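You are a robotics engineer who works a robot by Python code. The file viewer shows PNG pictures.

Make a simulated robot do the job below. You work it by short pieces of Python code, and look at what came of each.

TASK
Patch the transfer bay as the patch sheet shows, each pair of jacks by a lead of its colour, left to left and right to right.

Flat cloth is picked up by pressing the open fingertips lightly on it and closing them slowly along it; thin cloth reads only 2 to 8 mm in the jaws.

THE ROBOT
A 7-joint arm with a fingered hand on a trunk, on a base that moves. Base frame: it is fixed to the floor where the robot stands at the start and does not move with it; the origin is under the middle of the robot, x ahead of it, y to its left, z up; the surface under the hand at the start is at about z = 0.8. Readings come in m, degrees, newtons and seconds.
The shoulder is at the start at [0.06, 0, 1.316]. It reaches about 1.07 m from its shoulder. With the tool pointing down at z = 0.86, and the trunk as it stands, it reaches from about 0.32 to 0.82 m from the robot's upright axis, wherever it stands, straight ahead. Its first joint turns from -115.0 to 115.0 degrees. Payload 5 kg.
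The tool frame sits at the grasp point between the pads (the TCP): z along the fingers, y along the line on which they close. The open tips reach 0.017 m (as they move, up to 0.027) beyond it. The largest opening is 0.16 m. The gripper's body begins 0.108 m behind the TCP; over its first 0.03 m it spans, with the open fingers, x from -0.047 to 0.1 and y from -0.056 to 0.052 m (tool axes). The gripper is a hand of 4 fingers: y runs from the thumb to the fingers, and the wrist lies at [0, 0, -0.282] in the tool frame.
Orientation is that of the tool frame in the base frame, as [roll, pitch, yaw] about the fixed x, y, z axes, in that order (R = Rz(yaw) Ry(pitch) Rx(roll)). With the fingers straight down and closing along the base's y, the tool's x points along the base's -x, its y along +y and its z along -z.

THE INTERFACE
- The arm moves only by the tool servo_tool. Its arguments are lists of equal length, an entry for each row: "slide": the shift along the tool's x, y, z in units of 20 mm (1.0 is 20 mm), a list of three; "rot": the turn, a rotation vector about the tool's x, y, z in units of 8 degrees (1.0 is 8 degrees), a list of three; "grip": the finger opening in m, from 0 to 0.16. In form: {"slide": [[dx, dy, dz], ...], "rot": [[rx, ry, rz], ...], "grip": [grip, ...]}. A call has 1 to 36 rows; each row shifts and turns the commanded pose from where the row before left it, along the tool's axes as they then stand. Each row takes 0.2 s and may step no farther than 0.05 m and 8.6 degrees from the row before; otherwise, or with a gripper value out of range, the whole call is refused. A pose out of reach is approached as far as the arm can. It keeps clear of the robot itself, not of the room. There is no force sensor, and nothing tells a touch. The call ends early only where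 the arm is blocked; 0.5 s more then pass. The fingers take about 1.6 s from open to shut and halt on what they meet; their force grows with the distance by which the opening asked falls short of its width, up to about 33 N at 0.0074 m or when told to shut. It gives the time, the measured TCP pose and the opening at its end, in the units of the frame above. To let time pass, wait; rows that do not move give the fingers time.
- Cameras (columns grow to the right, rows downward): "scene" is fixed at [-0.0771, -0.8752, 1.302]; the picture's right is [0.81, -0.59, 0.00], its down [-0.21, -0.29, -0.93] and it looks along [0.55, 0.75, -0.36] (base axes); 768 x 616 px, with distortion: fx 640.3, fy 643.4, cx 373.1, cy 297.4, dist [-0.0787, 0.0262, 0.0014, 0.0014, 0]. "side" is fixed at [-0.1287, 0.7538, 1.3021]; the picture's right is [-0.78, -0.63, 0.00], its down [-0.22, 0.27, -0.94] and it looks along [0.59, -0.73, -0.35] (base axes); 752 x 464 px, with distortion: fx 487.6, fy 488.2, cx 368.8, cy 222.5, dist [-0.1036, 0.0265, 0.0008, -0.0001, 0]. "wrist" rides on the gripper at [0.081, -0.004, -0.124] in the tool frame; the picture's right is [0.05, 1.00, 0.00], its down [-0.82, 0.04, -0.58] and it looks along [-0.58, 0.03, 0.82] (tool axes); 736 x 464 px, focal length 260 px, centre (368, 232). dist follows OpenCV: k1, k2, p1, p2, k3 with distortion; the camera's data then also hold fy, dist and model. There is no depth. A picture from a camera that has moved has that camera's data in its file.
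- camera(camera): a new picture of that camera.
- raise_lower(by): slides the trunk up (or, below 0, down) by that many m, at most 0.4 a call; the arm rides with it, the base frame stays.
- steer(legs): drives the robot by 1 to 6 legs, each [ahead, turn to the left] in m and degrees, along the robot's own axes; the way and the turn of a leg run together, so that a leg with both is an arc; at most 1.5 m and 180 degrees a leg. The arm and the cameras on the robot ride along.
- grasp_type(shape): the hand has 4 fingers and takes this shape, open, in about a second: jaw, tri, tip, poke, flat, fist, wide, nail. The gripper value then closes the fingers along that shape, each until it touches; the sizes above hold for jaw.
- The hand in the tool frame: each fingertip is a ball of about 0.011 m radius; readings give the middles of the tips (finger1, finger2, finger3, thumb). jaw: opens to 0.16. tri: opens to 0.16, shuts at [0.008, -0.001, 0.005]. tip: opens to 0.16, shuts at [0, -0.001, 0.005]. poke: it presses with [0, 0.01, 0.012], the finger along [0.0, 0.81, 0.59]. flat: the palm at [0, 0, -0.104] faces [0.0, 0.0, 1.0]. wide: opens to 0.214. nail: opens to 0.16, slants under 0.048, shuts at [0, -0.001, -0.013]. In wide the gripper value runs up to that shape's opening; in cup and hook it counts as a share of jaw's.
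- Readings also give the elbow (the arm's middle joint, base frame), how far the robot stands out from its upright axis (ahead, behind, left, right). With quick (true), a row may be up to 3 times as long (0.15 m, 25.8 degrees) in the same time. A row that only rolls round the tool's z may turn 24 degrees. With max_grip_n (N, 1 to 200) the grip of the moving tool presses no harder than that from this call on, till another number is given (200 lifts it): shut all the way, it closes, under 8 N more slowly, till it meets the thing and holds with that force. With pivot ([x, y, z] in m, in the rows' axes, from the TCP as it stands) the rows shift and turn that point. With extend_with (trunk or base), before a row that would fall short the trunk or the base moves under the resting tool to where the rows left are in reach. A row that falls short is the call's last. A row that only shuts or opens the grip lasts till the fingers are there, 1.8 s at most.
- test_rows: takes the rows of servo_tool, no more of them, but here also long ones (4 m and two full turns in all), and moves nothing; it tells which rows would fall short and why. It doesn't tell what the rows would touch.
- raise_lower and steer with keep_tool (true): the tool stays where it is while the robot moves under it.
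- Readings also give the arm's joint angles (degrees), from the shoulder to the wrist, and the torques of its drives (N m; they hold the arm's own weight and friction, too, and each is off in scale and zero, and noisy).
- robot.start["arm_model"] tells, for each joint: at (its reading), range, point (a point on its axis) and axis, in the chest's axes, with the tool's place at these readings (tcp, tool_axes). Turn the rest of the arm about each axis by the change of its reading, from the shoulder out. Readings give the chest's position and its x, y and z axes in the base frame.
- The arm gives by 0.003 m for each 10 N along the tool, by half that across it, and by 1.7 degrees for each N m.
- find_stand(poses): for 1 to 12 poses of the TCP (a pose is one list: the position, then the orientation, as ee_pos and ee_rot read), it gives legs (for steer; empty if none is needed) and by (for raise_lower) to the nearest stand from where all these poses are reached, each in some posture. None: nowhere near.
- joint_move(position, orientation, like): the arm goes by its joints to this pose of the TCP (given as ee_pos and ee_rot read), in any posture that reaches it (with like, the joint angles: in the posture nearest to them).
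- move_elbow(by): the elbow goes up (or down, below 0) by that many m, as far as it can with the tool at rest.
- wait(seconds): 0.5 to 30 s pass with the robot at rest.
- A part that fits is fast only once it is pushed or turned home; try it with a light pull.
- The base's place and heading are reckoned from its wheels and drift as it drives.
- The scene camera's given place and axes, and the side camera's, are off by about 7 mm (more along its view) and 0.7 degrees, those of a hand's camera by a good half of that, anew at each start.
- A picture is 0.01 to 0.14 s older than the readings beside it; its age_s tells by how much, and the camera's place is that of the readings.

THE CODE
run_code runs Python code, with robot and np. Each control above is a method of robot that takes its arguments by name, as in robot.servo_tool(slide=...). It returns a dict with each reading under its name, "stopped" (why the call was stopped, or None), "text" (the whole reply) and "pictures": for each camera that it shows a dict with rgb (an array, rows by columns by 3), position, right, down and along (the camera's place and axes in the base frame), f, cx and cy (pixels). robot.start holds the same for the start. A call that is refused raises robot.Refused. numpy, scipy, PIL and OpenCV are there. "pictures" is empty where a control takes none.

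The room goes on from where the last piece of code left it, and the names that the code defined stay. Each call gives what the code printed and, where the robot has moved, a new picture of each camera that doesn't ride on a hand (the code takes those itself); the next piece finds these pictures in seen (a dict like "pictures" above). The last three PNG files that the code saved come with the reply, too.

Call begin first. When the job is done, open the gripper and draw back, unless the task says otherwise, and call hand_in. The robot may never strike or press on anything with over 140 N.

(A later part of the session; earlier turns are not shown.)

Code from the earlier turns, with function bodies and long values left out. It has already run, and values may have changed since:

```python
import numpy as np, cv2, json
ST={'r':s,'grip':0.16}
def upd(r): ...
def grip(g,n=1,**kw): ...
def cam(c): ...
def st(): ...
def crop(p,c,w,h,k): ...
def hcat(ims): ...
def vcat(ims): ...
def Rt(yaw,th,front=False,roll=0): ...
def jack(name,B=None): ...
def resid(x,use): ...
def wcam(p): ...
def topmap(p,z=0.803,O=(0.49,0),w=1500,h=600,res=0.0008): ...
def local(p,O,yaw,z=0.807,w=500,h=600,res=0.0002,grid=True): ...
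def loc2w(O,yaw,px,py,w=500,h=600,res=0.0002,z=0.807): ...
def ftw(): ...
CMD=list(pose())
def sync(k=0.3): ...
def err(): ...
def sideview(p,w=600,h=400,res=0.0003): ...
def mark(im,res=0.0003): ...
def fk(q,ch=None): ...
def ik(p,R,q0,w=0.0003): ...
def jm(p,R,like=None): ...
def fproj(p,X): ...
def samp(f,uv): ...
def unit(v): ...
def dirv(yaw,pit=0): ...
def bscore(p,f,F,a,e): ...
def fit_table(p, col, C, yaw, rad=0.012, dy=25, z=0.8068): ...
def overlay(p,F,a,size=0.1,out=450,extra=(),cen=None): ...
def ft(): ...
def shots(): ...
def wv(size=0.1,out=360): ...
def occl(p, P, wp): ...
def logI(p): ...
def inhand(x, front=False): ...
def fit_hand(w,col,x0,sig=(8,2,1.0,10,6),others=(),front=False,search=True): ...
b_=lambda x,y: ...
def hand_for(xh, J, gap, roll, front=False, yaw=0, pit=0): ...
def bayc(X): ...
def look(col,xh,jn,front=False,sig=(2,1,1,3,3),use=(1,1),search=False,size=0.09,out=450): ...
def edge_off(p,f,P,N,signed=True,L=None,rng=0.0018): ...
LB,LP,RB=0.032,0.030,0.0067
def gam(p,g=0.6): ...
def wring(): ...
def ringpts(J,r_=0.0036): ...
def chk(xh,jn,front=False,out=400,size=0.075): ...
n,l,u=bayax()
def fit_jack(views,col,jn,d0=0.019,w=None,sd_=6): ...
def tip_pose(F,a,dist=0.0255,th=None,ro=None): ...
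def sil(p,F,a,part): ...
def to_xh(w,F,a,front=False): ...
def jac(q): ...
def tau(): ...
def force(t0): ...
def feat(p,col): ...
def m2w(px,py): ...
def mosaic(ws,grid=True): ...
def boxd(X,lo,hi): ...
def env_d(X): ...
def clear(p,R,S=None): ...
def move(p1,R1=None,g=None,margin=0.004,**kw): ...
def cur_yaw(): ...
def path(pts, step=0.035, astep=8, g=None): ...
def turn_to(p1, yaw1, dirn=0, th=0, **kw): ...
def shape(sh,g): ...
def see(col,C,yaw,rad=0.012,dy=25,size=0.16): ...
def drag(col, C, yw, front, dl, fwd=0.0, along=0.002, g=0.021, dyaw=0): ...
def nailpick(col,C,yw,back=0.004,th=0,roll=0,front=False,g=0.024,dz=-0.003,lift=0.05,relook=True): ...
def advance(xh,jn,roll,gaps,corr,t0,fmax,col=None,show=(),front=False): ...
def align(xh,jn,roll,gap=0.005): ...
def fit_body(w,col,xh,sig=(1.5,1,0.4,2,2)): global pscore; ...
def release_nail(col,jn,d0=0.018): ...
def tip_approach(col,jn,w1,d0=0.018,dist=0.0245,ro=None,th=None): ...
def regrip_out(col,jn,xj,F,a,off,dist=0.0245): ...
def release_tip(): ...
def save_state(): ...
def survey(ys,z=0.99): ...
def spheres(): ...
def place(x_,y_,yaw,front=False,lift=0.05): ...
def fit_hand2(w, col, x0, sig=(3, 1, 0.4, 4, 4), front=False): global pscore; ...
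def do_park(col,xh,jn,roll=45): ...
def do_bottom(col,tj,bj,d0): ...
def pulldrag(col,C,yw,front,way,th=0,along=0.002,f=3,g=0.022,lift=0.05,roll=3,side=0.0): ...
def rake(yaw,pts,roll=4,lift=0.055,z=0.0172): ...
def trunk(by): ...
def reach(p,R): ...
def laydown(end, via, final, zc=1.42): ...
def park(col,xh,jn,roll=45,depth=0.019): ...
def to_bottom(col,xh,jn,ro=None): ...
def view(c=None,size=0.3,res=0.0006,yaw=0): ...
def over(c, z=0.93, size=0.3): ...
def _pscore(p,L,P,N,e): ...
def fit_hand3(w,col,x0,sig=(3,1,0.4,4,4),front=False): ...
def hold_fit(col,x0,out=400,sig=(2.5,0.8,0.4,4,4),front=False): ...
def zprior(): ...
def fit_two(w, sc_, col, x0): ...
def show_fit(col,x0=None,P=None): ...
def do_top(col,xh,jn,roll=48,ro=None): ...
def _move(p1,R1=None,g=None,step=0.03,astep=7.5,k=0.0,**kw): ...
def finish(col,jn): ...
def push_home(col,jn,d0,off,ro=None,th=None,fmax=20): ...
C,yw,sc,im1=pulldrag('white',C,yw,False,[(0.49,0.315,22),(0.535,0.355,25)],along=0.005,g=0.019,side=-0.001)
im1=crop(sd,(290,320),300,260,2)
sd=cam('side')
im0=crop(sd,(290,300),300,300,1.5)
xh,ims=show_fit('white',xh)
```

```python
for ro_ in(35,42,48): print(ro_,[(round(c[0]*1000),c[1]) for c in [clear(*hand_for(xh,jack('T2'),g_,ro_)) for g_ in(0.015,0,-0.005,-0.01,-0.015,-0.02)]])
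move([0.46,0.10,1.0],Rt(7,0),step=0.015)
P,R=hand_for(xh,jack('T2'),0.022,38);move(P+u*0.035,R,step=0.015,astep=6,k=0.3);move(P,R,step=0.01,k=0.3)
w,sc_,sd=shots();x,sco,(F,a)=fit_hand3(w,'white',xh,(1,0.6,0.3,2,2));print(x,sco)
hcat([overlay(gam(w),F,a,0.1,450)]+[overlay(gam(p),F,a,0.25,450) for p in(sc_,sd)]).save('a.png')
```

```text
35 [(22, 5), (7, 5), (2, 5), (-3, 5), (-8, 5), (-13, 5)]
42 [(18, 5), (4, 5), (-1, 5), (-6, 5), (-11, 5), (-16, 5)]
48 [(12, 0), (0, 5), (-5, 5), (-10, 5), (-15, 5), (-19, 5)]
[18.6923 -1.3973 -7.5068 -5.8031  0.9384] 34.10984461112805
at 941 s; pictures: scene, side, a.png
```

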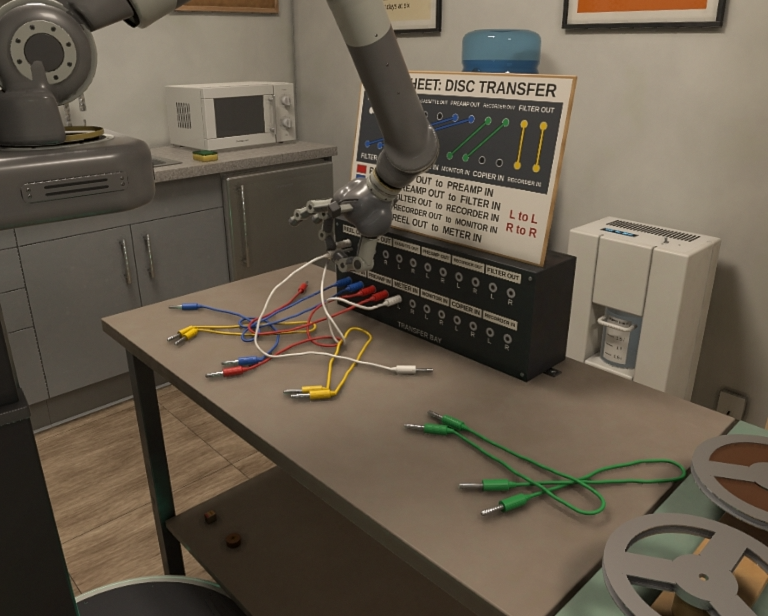

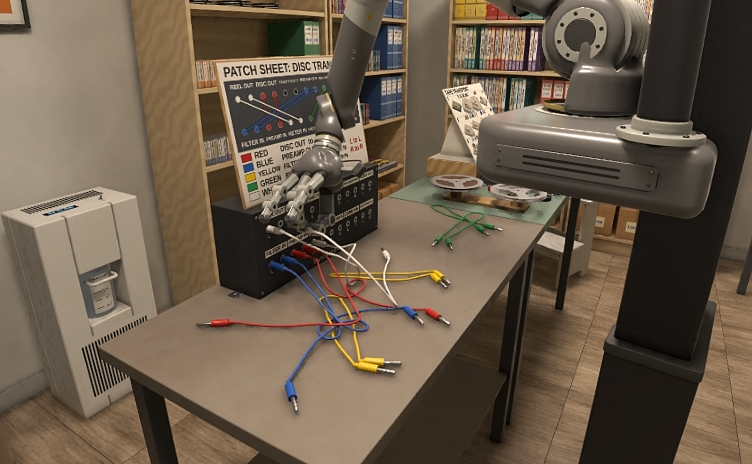

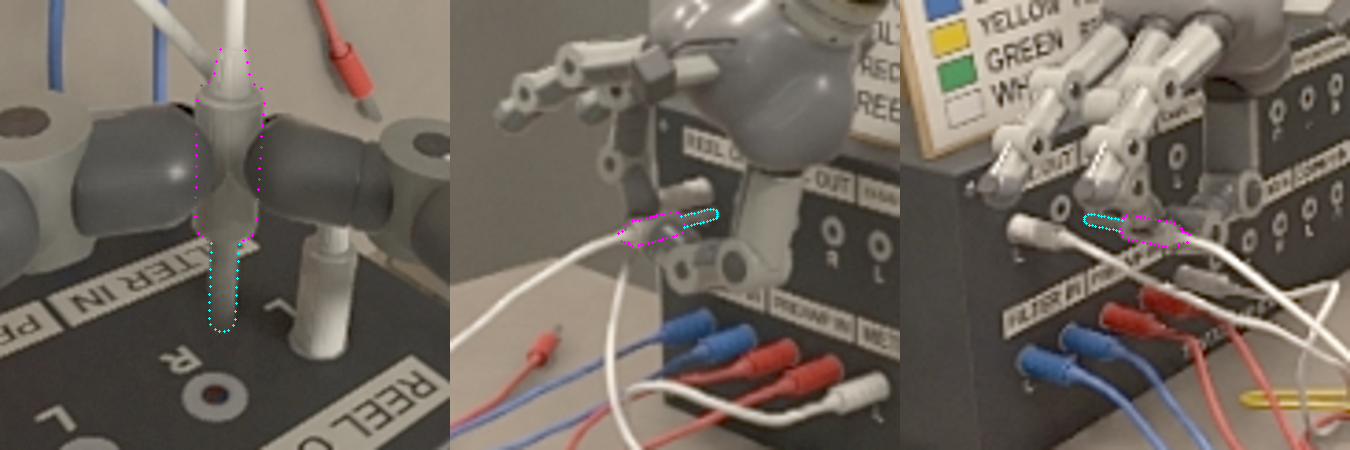

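```python
def park2(col,xh,jn,roll,thmin=-2.5):
    xe=xh.copy();xe[3]=max(xh[3],thmin);J=jack(jn);_,R=hand_for(xe,J,0,roll)
    def tgt(gap,corr):
        x=xh.copy();x[3]=xh[3]+(xe[3]-xh[3])*np.clip((-gap-0.003)/0.006,0,1);F,a=inhand(x);return J+corr-n*gap-R@(F+a*LP),x
    P,_=tgt(0.022,0);
    if np.linalg.norm(P-CMD[0])>0.02: move(P+u*0.035,R,step=0.015,astep=6,k=0.3)
    move(P,R,step=0.01,k=0.3)
    P,_=tgt(0.005,0);move(P,R,step=0.007,margin=0.002);d,im,w=chk(xh,jn,out=300);corr=-(d-n*(d@n))*(0.9 if w['nr'] else 0.4);ims=[im];t0=tau();log=[];ST['t0']=t0
    assert np.linalg.norm(corr)<0.004
    for gap in(-0.001,-0.004,-0.007,-0.010,-0.015,-0.020):
        P,x=tgt(gap,corr);move(P,R,step=0.0025,margin=-0.004);f=bayc(force(t0))/1000
        w=wring();F,a=inhand(x);F=w['tp']+w['tR']@F;a=w['tR']@a;d=F+a*LP-J;log.append('%d: tip %s F %s'%(-gap*1000,bayc(d).round(1),f.round(0)))
        bad=np.linalg.norm(f)>(4.5 if d@n<0.005 else 11)
        if gap in(-0.001,-0.010,-0.020) or bad: ims.append(overlay(gam(w),F,a,0.075,300,[ringpts(J)]))
        if bad:break
    print(' | '.join(log))
    if bad or d@n<0.0145: hcat(ims).save('a.png');raise RuntimeError('park failed')
    return d@n,ims
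def top_rest(col,jn,d0,ro=None):
    w1=release_nail(col,jn);xj,F,a,off,i2=tip_approach(col,jn,w1,d0-0.0005,dist=0.0425,ro=ro)
    grip(0.02);xj,i3=push_home(col,jn,xj[0]/1000,off,ro=ro);st()
    return i2[1:]+i3[1:]
xh[3]=-7.5
d0,ims=park2('white',xh,'T2',42)
ims+=top_rest('white','T2',d0);hcat(ims).resize((1575,225)).save('a.png')
move([0.47,0.05,1.0],Rt(7,0),g=0.16);im,w=over((0.45,-0.15),0.98,0.36);im.save('b.png')
```

```text
nr 0 tip [-3.8  0.6  0.3] dir [-3.1  3.8] err [ 2.  -0.6  0.3] w 0.0059 [0.93, -26.16, 2.87, -4.16, 0.6, 1.4, 0.07]
1: tip [1.  1.1 0.9] F [-1. -0.  0.] | 4: tip [ 4.  -0.3 -0.2] F [-0. -0. -0.] | 7: tip [ 7.4  0.  -0.1] F [-1. -0.  0.] | 10: tip [10.2  1.   0. ] F [-2.  1. -0.] | 15: tip [14.9  0.4  0. ] F [-4. -0. -0.] | 20: tip [19.2  0.5 -0.1] F [-7.  0. -0.]
parked [17.2  2.9 -2.4] 68 off [ 1.1  0.7 -0.6] 9
26: [-53.1  -0.3   1.4] F [-15.  -2.   1.] w 6.7 | 32: [-45.4  -0.7   1.5] F [-13.  -2.   1.] w 6.6 | 37: [-43.4  -1.2   1.2] F [-18.  -4.   1.] w 6.7 | 40: [-42.9  -1.1   1.4] F [-22.  -3.  -1.] w 6.7
HOME? T2 [30.2 -0.2 -0.8] 49
972.5 [0.5258, 0.0863, 1.0159] [169.1, 24.5, -177.7] g 0.02 q [50.2, 49.4, 59.8, 137.3, 71.6, -32.4, -163.2] ch [-0.0004, -0.0008, 1.3147]
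at 978 s; pictures: scene, side, a.png, b.png
```

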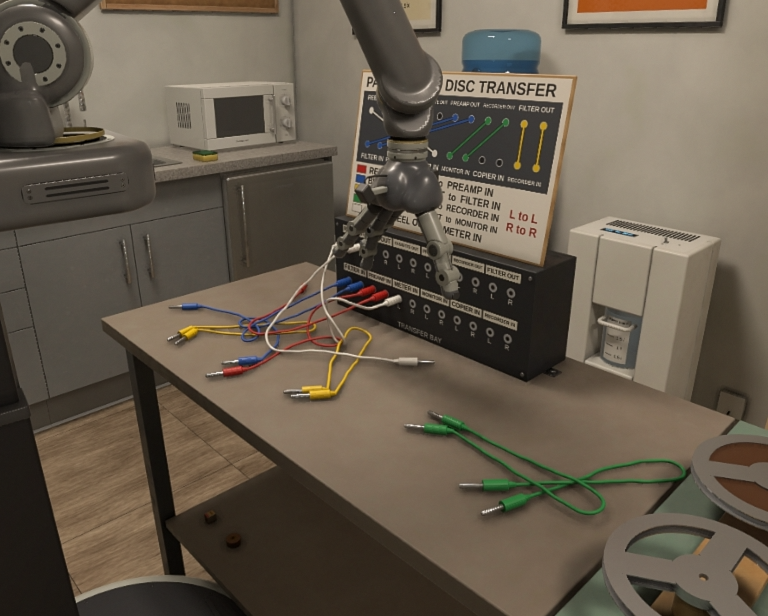

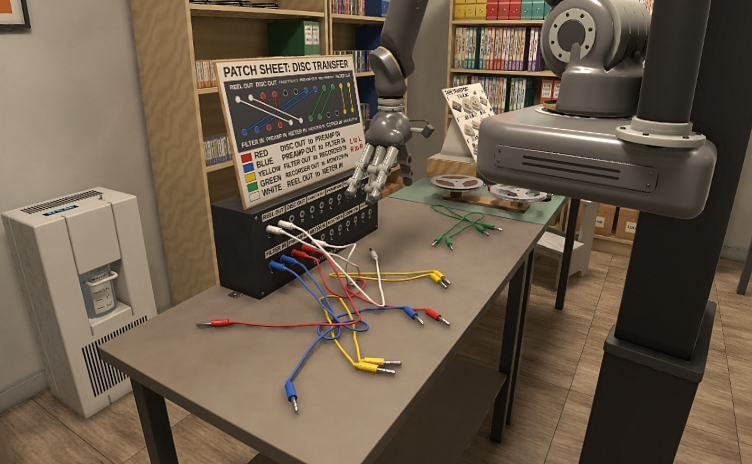

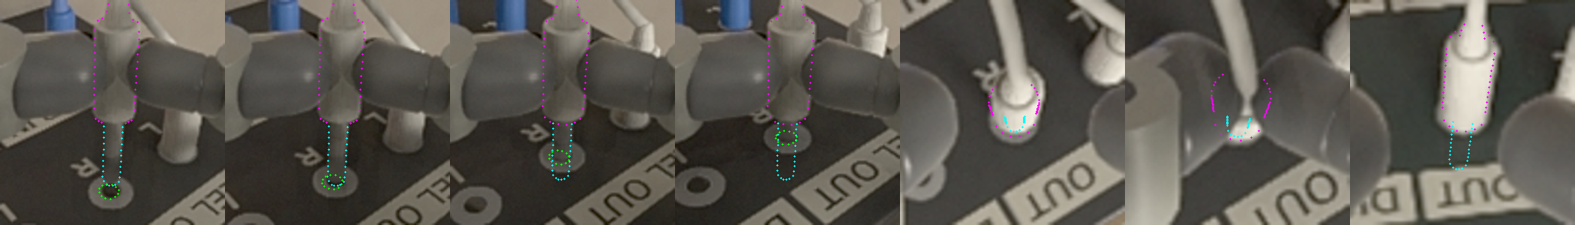

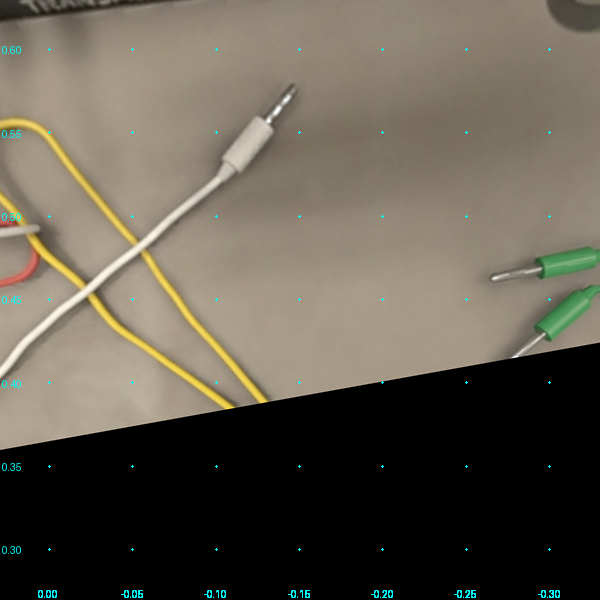

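```python
grip(0.022);move([0.46,-0.15,0.95]);st();turn_to([0.46,-0.16,0.93],142,-1);st()
move([0.535,-0.115,0.865],Rt(-38,10,True),k=0.3)
C,yw,sc,im0=see('white',(0.543,-0.119),-38,0.008,12)
C,yw,sc,im1=pulldrag('white',C,yw,True,[(0.505,-0.165,-55),(0.455,-0.20,-70)],th=10,along=0.003)
move([0.44,-0.2,0.92],Rt(-70,0,True));shape('nail',0.024);turn_to([0.45,-0.195,0.91],yw,1);st()
xh,ims=nailpick('white',C,yw,th=5,roll=0.5)
move([0.43,-0.14,0.95],Rt(-50,0),step=0.02);xh,i2=show_fit('white',xh,[0.42,-0.1,0.98]);hcat([im1]+ims+i2).save('a.png');st()
```

```text
981.9 [0.4604, -0.1493, 0.9506] [-180.0, 0.0, -173.0] g 0.0225 q [19.3, 38.2, -1.4, 124.0, -2.3, 20.6, -125.3] ch [0.0005, 0.0002, 1.314]
988.3 [0.4619, -0.1594, 0.9278] [179.8, 0.2, -38.0] g 0.0225 q [-20.9, 56.6, -48.1, 122.4, 62.5, 46.6, 34.8] ch [0.0006, 0.0006, 1.3145]
plug white [ 0.5424 -0.1187  0.8068] -38.7 score 0.78
down [0.7 0.3 0.3] [0.7 1.2 3.6]
w 0.0054 [ 0.5 -0.1  0.1]
w 0.0043 [ 0.1  0.2 -0.3] [2.5 0.1 0.7]
w 0.0042 [-0.7  1.1 -0.5] [ 2.9 -0.4  2.5]
plug white [ 0.4534 -0.1975  0.8068] -75.7 score 0.82
1009.0 [0.4487, -0.196, 0.9089] [179.7, 0.1, 104.6] g 0.022 q [16.0, 45.3, -11.8, 121.2, 27.3, 18.7, -74.6] ch [0.0004, 0.0004, 1.3134]
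plug white [ 0.452  -0.1984  0.8068] -75.1 score 0.81
down z 0.7979 [ 0.1 -0.4  0.9] [0.5 0.1 1.7] [0.8118 0.8096 0.8167 0.8126]
shut 0.0115
lift 0.0091
t 1015.7 w 0.0066 [  0.   13.4 -12.4] [ -0.1 -17.  -14. ] idle [30.  96.   4.2] [-29.7  94.6   5.5]
in hand [20.5 -2.1 -7.4  7.1 -2.3] 34.6 w 0.0066
wrist [20.3 -1.6 -7.6  4.7 -0.5] 43 both [20.6 -1.4 -7.5  5.1 -0.7] 60 w 0.0066
1018.5 [0.4198, -0.0993, 0.9801] [179.9, 0.3, 145.2] g 0.0066 q [6.7, 30.3, -9.3, 134.4, 12.6, 18.5, -91.3] ch [0.001, -0.0011, 1.3139]
at 1019 s; pictures: scene, side, a.png
```

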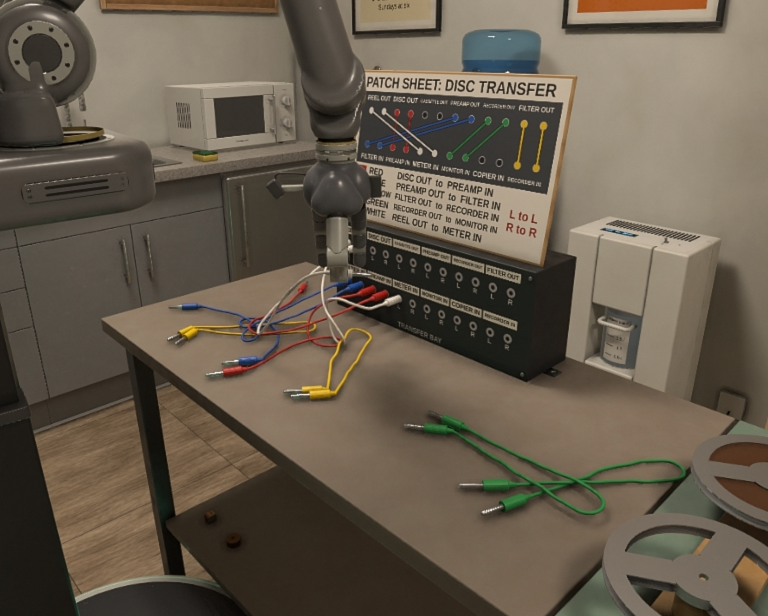

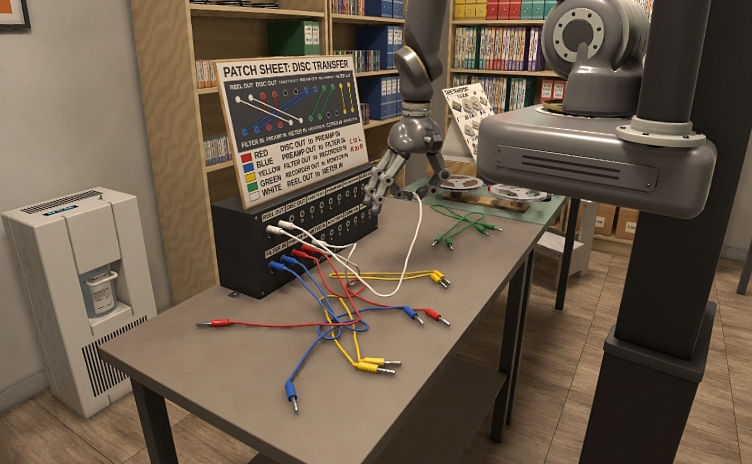

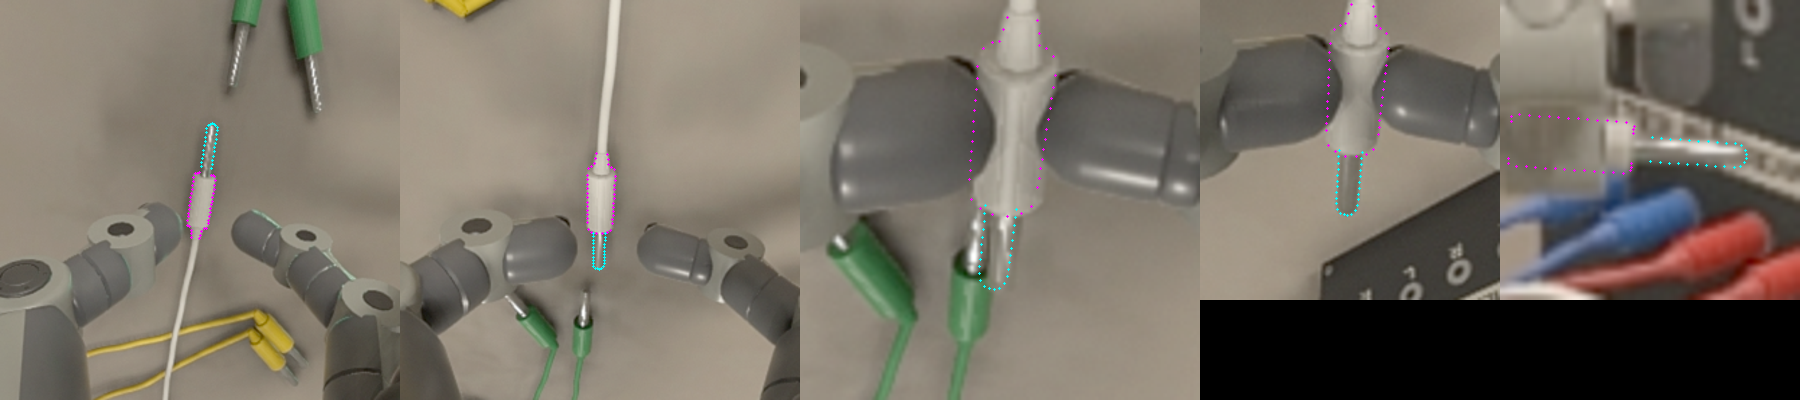

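```python
move([0.47,-0.07,0.98],Rt(7,0),step=0.02)
d0,ims=park2('white',xh,'T7',47)
i2=do_bottom('white','T7','B6',d0);vcat([hcat(ims),hcat(i2)]).resize((1125,450)).save('a.png')
move([0.47,-0.05,1.0],Rt(7,0));ws=survey([-0.05,-0.38]);mosaic(ws).crop((400,100,1500,680)).save('b.png')
```

```text
nr 6 tip [-5.2  0.5 -0.4] dir [-0.2  0.2] err [ 0.6 -1.3 -0.4] w 0.0062 [1.3, -27.43, 8.11, -3.62, 1.1, 1.27, 0.02]
1: tip [ 0.7 -0.9  0.5] F [-0. -0.  1.] | 4: tip [ 3.6 -0.1  0.2] F [ 0. -0. -0.] | 7: tip [6.7 0.  0.5] F [ 0.  0. -0.] | 10: tip [ 9.3 -0.3  0.9] F [-0.  0. -1.] | 15: tip [12.2 -0.5  0.8] F [-6. -0. -0.] | 20: tip [15.6 -1.1  0.6] F [-8.  0.  1.]
parked [14.2 -0.7  1.4] 79 off [ 0.3  0.6 -0. ] 11
regrip [27.9 -0.5  0.1 52.2 -0.8] w 0.0102
pull [-1.  0. -1.] after [0.  0.3 0.2 0.1 0.3] 20
nr 7 tip [-5.8 -0.  -0.8] dir [0.1 0.1] err [-1.1 -0.1 -0.6] w 0.0103 [1.05, -16.78, 12.26, 7.5, -0.09, 0.34, 0.23]
body check [ 0.1  0.2 -0.3  0.7 -0.8] 21
1: tip [ 1.5  0.2 -0. ] F [ 0. -0. -0.] | 5: tip [ 4.9  0.7 -0.2] F [-0.  0. -0.] | 9: tip [9.5 0.7 0.2] F [ 0.  0. -1.] | 15: tip [12.3  0.3 -0. ] F [-7. -1.  1.] | 19: tip [15.9  0.6  0.3] F [-7. -1.  1.]
26: [-51.3  -1.3   0.7] F [-13.  -0.  -1.] w 6.2 | 32: [-44.5  -2.3   0.6] F [-12.  -1.   1.] w 6.2 | 37: [-41.   -1.2   0.6] F [-13.  -0.  -1.] w 6.2 | 40: [-41.   -1.2   0.7] F [-18.  -1.  -1.] w 6.2 | 42: [-40.2  -1.1   0.8] F [-24.  -1.  -1.] w 6.2
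HOME? B6 [30.1  0.3 -0.6] 49
1066.2 [0.5446, -0.0571, 0.9347] [169.1, 24.7, -177.8] g 0.0202 q [48.1, 50.1, 32.7, 128.6, 17.1, -11.5, -135.2] ch [0.0001, -0.0004, 1.3154]
at 1073 s; pictures: scene, side, a.png, b.png
```

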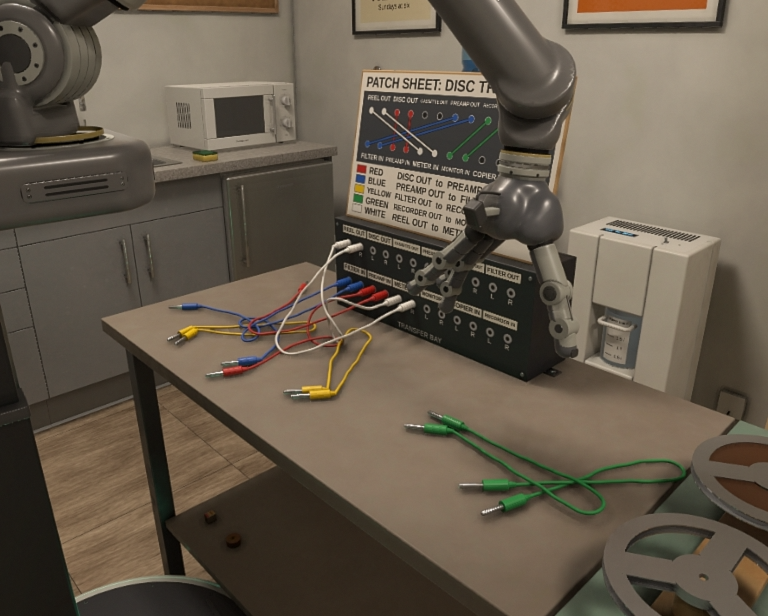

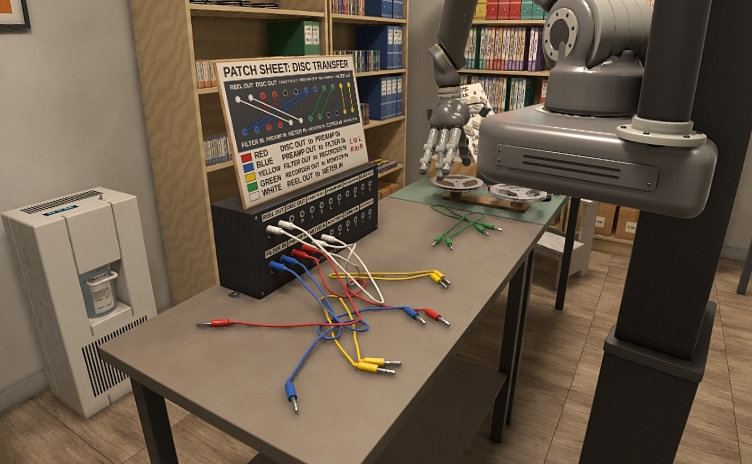

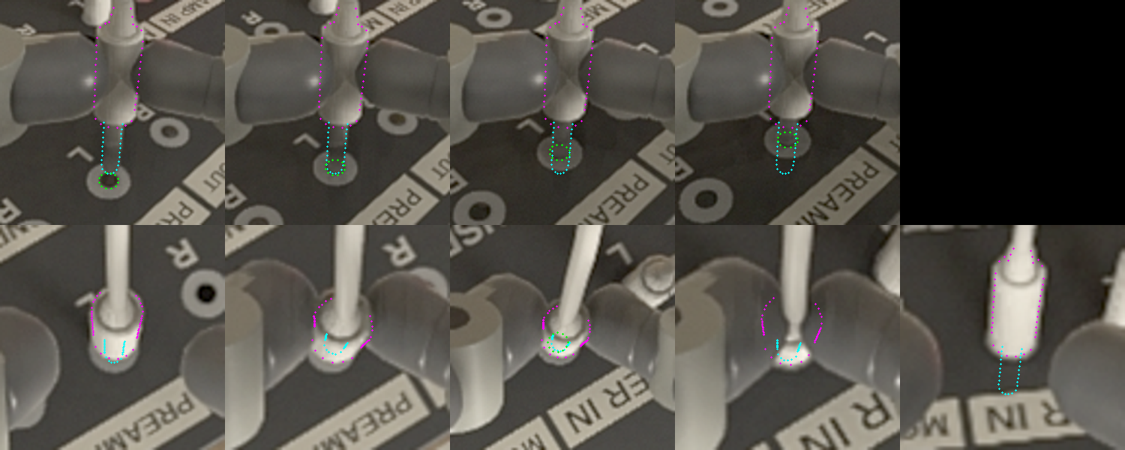

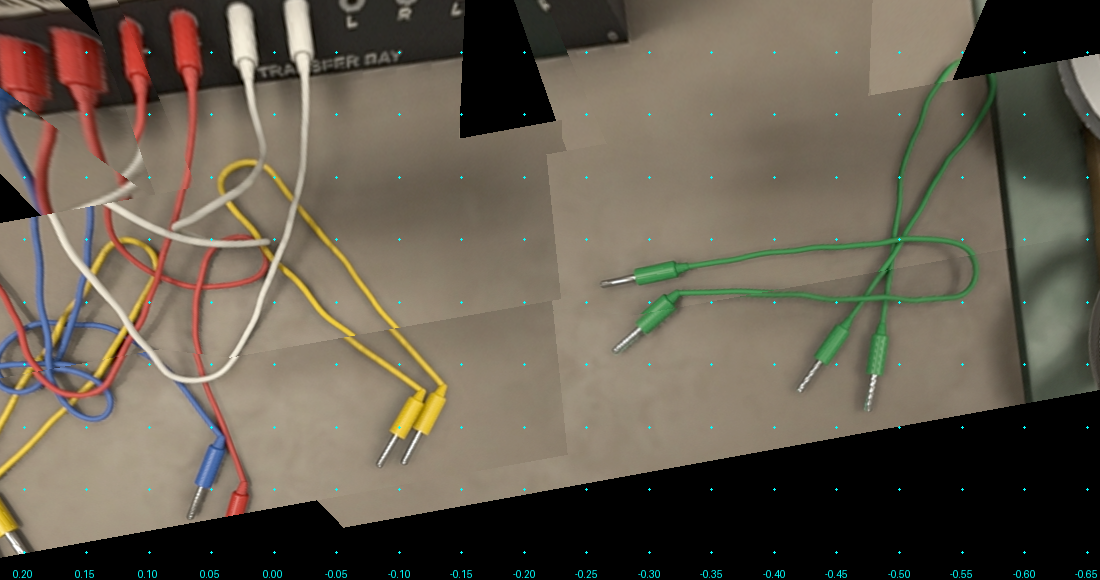

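```python
grip(0.021);move([0.45,-0.3,0.95],Rt(7,0));turn_to([0.44,-0.30,0.88],138,-1);st()
C,yw,sc,im0=see('green',(0.442,-0.303),138,0.008,12)
C,yw,sc,im1=drag('green',C,yw,False,0.045,along=0.004,fwd=0.0)
move(CMD[0]+[0,0,0.04]);shape('nail',0.024)
xh,ims=nailpick('green',C,yw,th=5,roll=0.5);st()
move([0.42,-0.27,0.93],step=0.02);turn_to([0.43,-0.18,0.97],-35,1,astep=7)
xh,i2=show_fit('green',xh,[0.43,-0.17,0.98]);hcat([im0,im1]+ims[1:]+i2).save('a.png');st()
```

```text
1083.8 [0.4418, -0.3004, 0.8814] [-179.8, 0.0, -42.2] g 0.022 q [-0.1, 65.8, -45.7, 110.6, 63.5, 49.4, 24.6] ch [0.0005, 0.0011, 1.3147]
plug green [ 0.4412 -0.3061  0.8068] 130.9 score 0.54
down [ 1.2  0.4 -0.3] [ 0.  -0.4  0.7]
slid [0.2 1.2 0.5]
plug green [ 0.4109 -0.3365  0.8068] 158.4 score 0.56
plug green [ 0.4115 -0.3348  0.8068] 158.6 score 0.54
down z 0.7993 [0.7 0.1 2.3] [ 0.1 -0.1  2.9] [0.816  0.812  0.8193 0.8128]
shut 0.0086
lift 0.0078
t 1103.5 w 0.0058 [ -0.4  12.8 -11.9] [ -0.1 -18.3 -14.5] idle [30.2 95.6  3.8] [-30.1  95.5   4.8]
in hand [22.2 -2.4 -7.3  6.4 -0.4] 27.6 w 0.0058
1103.5 [0.4151, -0.3371, 0.8511] [179.4, 5.0, -21.4] g 0.0058 q [7.0, 69.8, -43.2, 104.1, 54.9, 49.7, 8.2] ch [0.0002, 0.0003, 1.3122]
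wrist [22.4 -2.5 -6.6  6.1 -0.3] 42 both [22.6 -2.4 -6.6  6.2 -0.4] 57 w 0.0059
1111.2 [0.4302, -0.169, 0.9821] [179.7, 0.3, 142.5] g 0.0059 q [13.8, 32.6, -12.0, 128.7, 13.8, 23.2, -100.7] ch [0.0009, 0.0007, 1.3141]
at 1111 s; pictures: scene, side, a.png
```

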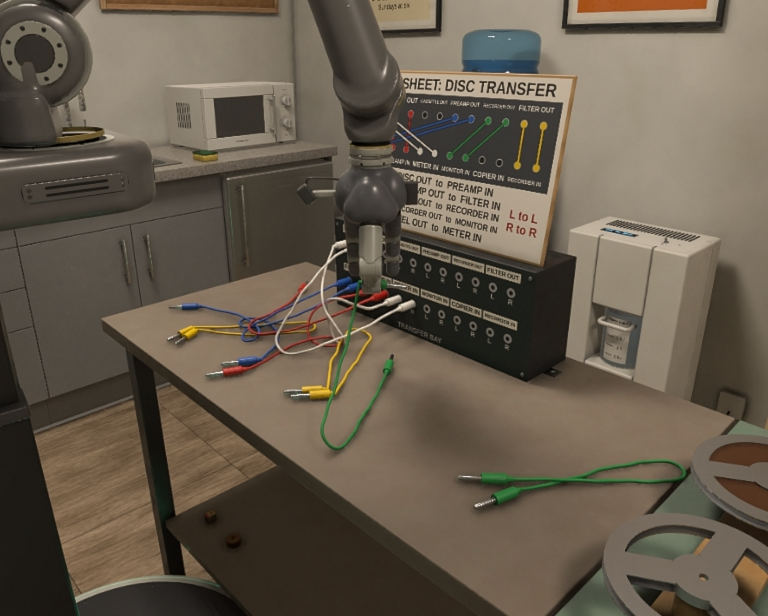

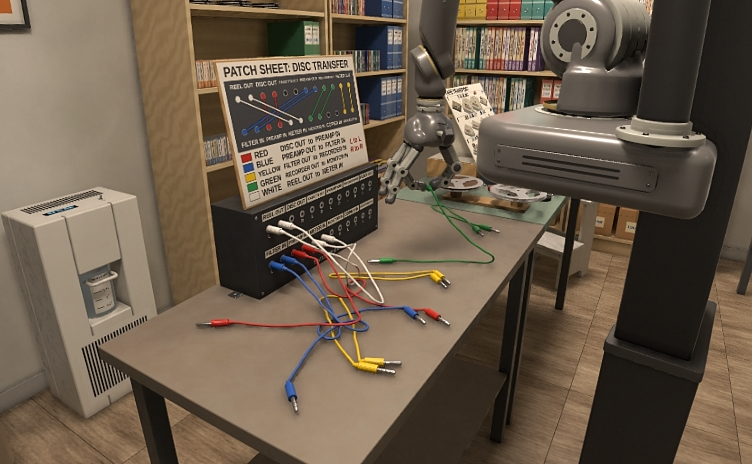

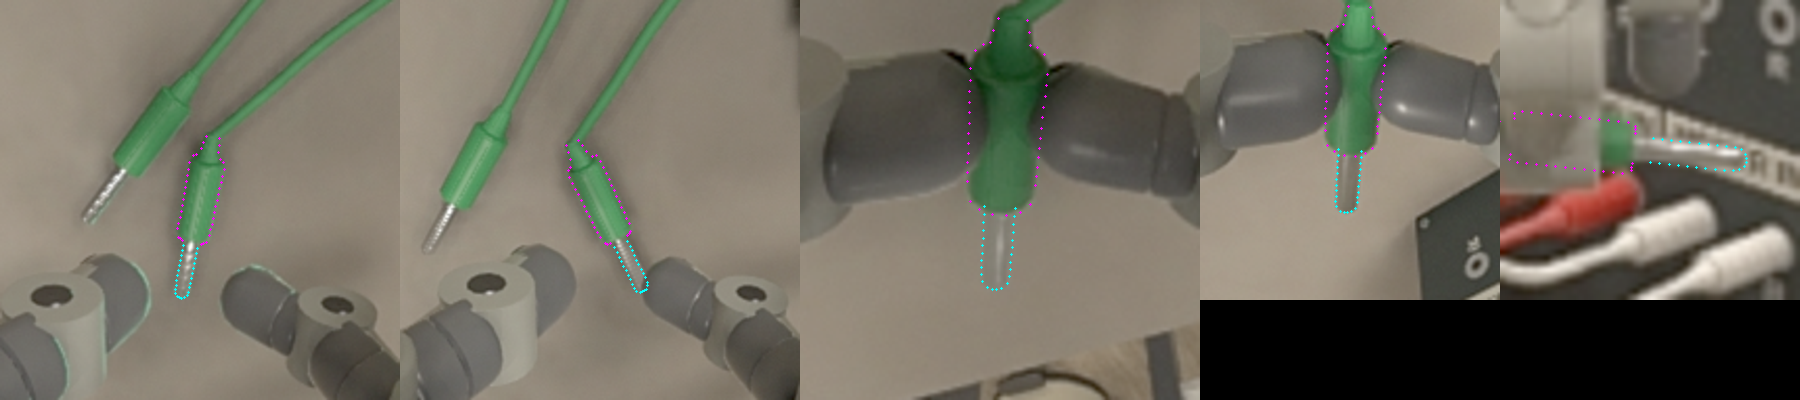

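```python
move([0.44,-0.2,1.15],Rt(7,0),step=0.02);move([0.45,-0.2,1.40],step=0.015)
laydown((0.44,-0.37),[(0.44,-0.34,1.26),(0.44,-0.27,1.13),(0.44,-0.20,1.03)],(0.44,-0.14,0.98),zc=1.40);ft()
xh,ims=show_fit('green',xh,[0.44,-0.13,0.98]);hcat(ims).save('a.png')
```

```text
t 1132.5 w 0.0046 [ -0.1  10.9 -12.5] [  0.2 -16.8 -13.7] idle [30.3 93.4  3.7] [-30.1  95.5   4.8]
wrist [22.4 -2.6 -4.4  2.9 -0.7] 37 both [21.5 -2.6 -4.6  1.6 -0.7] 55 w 0.0046
at 1134 s; pictures: scene, side, a.png
```

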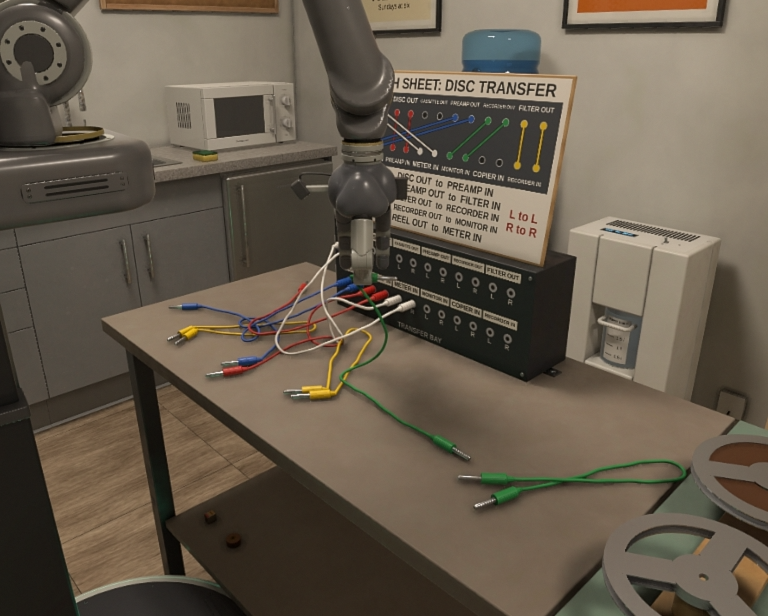

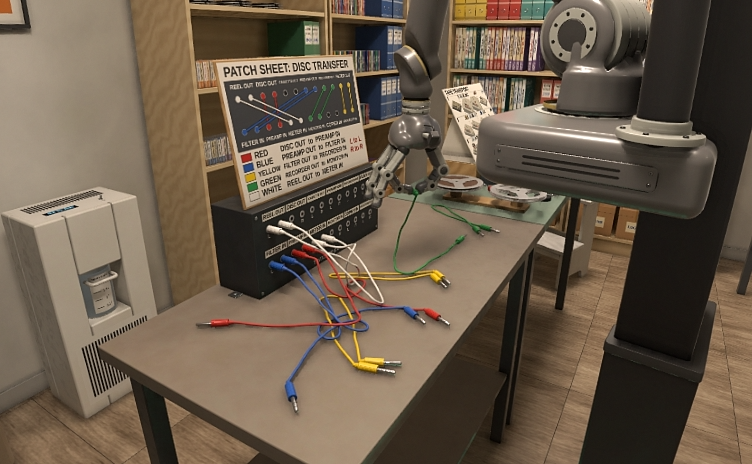

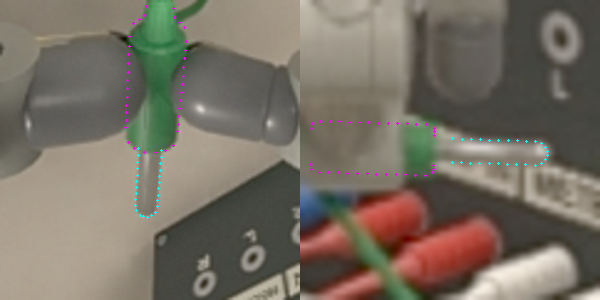

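```python
move([0.47,-0.13,0.98],Rt(7,0),step=0.02)
d0,ims=park2('green',xh,'T9',48)
i2=do_bottom('green','T9','B7',d0);vcat([hcat(ims),hcat(i2)]).resize((1125,450)).save('a.png')
move([0.47,-0.10,1.0],Rt(7,0));ws=survey([-0.38]);mosaic(ws).crop((600,150,1500,680)).save('b.png')
```

```text
nr 7 tip [-5.5  0.4  0.4] dir [0.1 0.3] err [-0.4  0.2  0.1] w 0.0041 [1.3, -29.37, 6.83, -4.49, 1.08, 1.38, 0.18]
1: tip [ 0.4 -1.2  0.4] F [-0.  0. -0.] | 4: tip [ 4.2 -0.5  0.4] F [-0. -0. -1.] | 7: tip [ 6.7 -0.4  0.1] F [-0. -0. -1.] | 10: tip [ 9.6 -0.3  0.3] F [-2. -0. -1.] | 15: tip [14.  -0.7  0.6] F [-3. -0. -1.] | 20: tip [18.4 -0.9 -0. ] F [-6.  1. -1.]
parked [18.5  0.2  0. ] 45 off [0.6 0.4 0.2] 12
regrip [23.7 -0.9  6.3 49.3 -0.8] w 0.0106
pull [ 3.  0. -1.] after [ 0.   0.1 -0.2 -0.1 -0.3] 10
nr 6 tip [-4.6  0.7 -0.4] dir [-0.   0.1] err [ 0.  -0.2 -1.4] w 0.01 [1.16, -17.7, 12.23, 6.1, 0.08, 0.57, 0.15]
body check [-0.   0.   0.2 -0.3 -0.5] 10
1: tip [ 1.5 -0.   0.2] F [-1. -0.  0.] | 5: tip [ 4.5 -0.7  0.1] F [-1. -0.  1.] | 9: tip [ 9.6 -0.2  0.9] F [ 0.  0. -1.] | 15: tip [14.1 -0.4  0.3] F [-5. -0.  0.] | 19: tip [17.1  0.5  0.2] F [-5. -1. -0.]
26: [-50.8  -1.8   0. ] F [-12.  -0.  -0.] w 6.3 | 32: [-44.   -1.8   0. ] F [-12.   1.  -1.] w 6.2 | 37: [-41.3  -1.4  -0.1] F [-17.   1.  -3.] w 6.3 | 40: [-39.8  -1.4  -0.3] F [-21.   2.  -3.] w 6.2
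HOME? B7 [30.   0.7 -0.3] 18
1183.1 [0.5482, -0.094, 0.9353] [169.1, 24.8, -177.3] g 0.0208 q [52.1, 50.5, 32.2, 126.0, 12.4, -6.9, -137.3] ch [0.0001, -0.0006, 1.3151]
at 1187 s; pictures: scene, side, a.png, b.png
```

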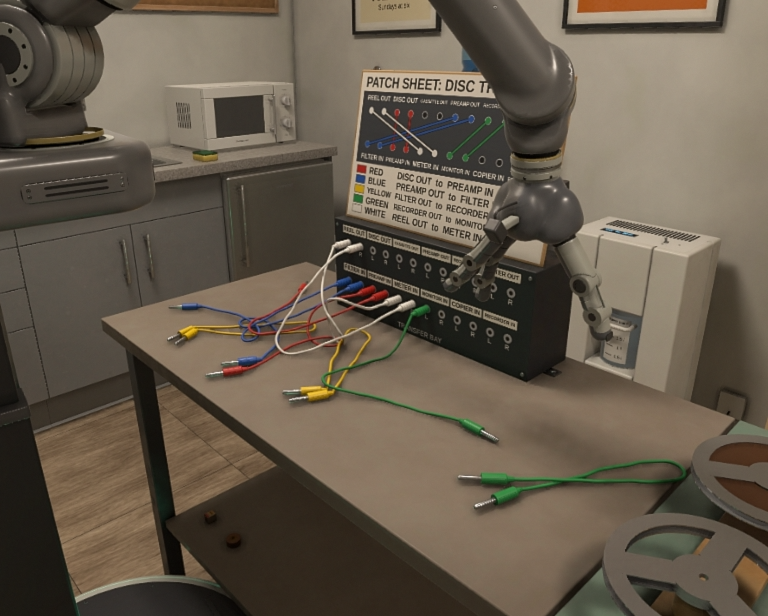

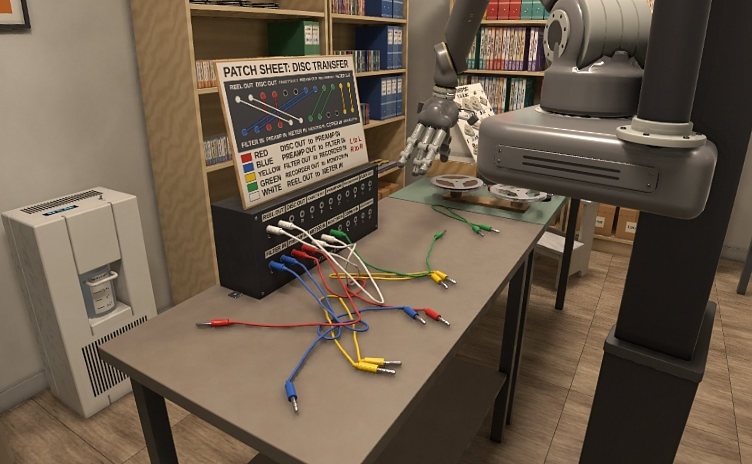

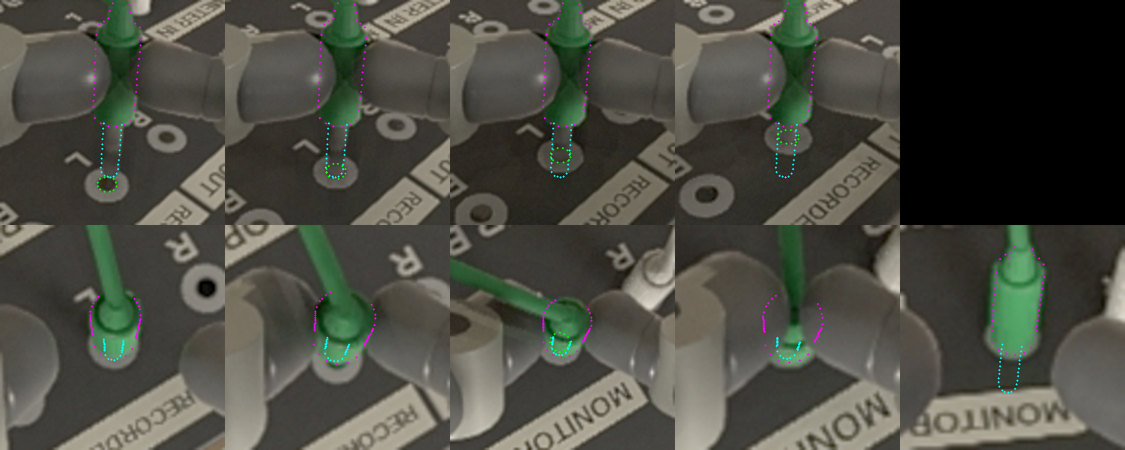

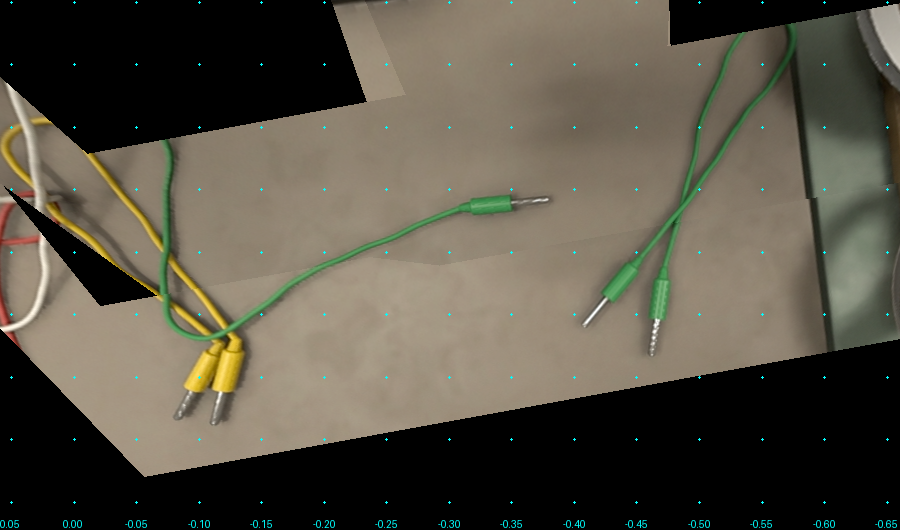

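```python
print(st())
```

```text
1187.2 [0.548, -0.3781, 0.99] [179.8, 8.8, -172.9] g 0.159 q [44.6, 47.2, 5.1, 94.0, -4.5, 38.6, -152.7] ch [0.0001, -0.0002, 1.315]
None
at 1187 s; pictures: none, as the robot has not moved
```

```python
move([0.47,-0.38,1.0],Rt(7,0))
ws=survey([-0.42,-0.2,0.02,0.25]); mosaic(ws).save('m.png'); st()
```

```text
1198.1 [0.4158, 0.2516, 0.9904] [179.9, -7.1, -172.8] g 0.159 q [-40.0, 36.1, -8.0, 118.2, 4.6, 38.5, -86.4] ch [-0.0007, 0.0015, 1.3151]
at 1198 s; pictures: scene, side, m.png
```

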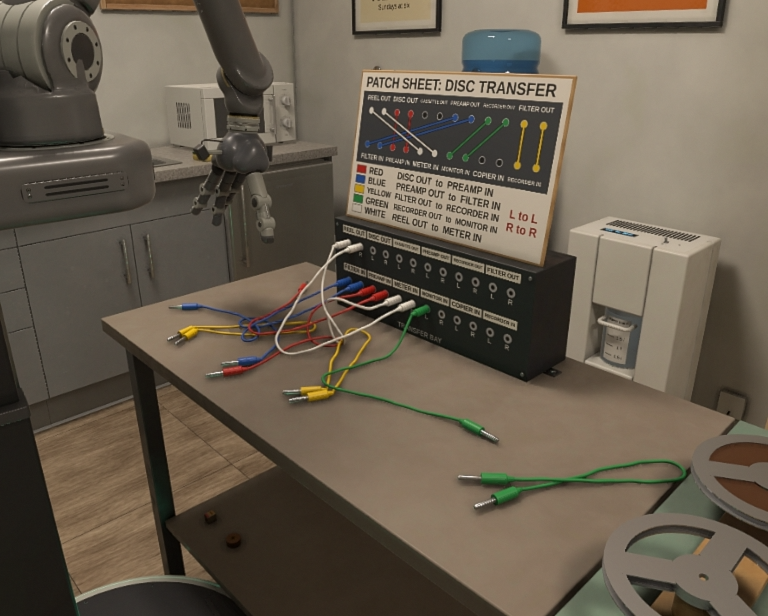

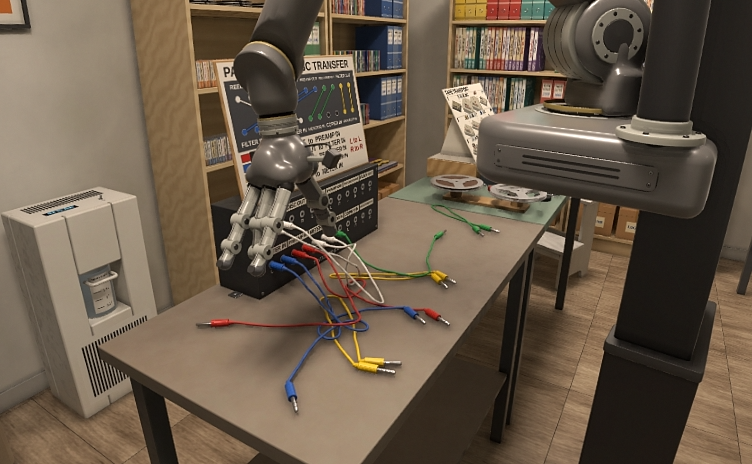

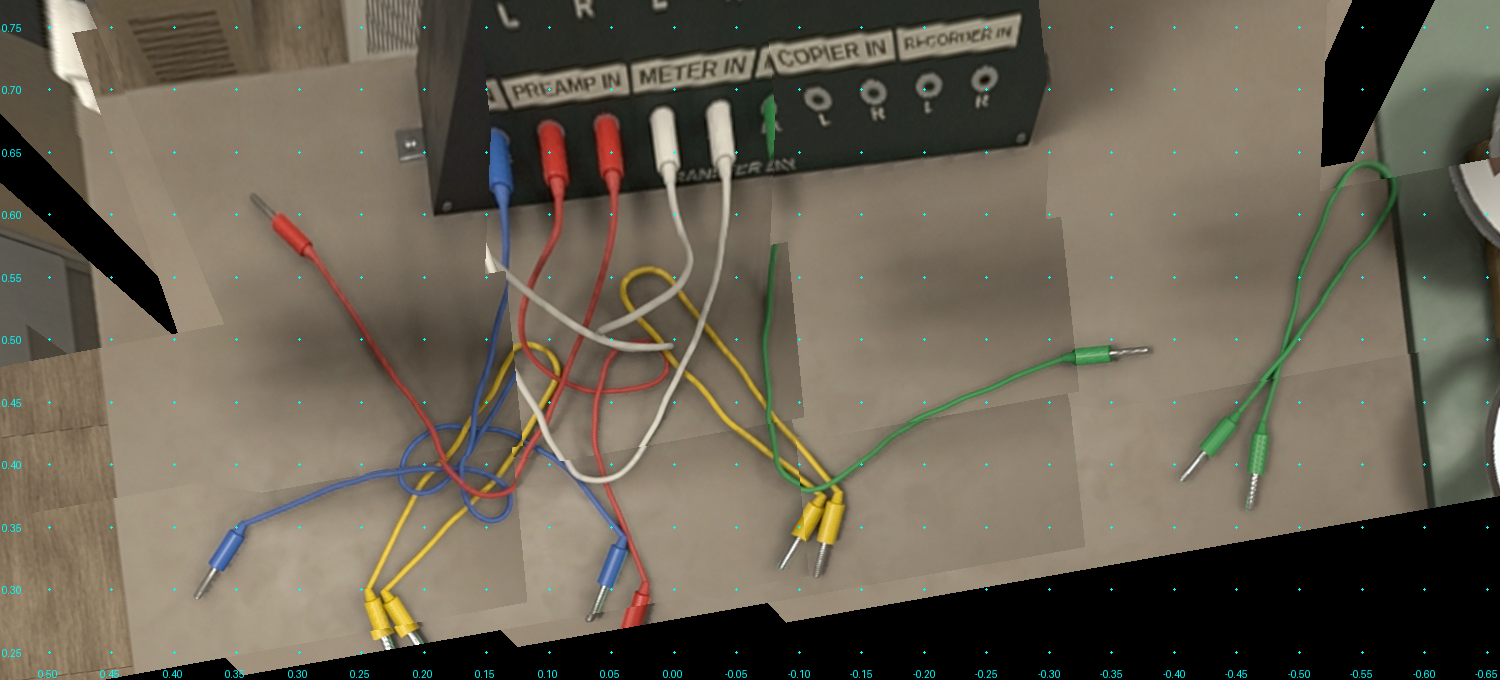

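```python
move([0.45,0.0,1.03],Rt(7,0),step=0.04); move([0.43,-0.38,1.0],Rt(7,0),step=0.04)
turn_to([0.40,-0.41,0.95],142,-1,astep=8)
move([0.41,-0.425,0.88],Rt(142,0),g=0.03)
CA,yA,sc,im=see('green',(0.425,-0.437),142,0.012,20,0.3)
CB,yB,sc,im2=see('green',(0.411,-0.469),172,0.012,20,0.3)
hcat([im,im2]).save('a.png');st()
```

```text
plug green [ 0.4246 -0.4359  0.8068] 140.0 score 0.58
plug green [ 0.4109 -0.4669  0.8068] 171.4 score 0.59
1210.1 [0.4087, -0.4259, 0.879] [-179.9, 0.3, -37.9] g 0.1113 q [14.3, 71.5, -48.6, 97.7, 56.7, 56.7, 14.8] ch [-0.0005, 0.0004, 1.3141]
at 1211 s; pictures: scene, side, a.png
```

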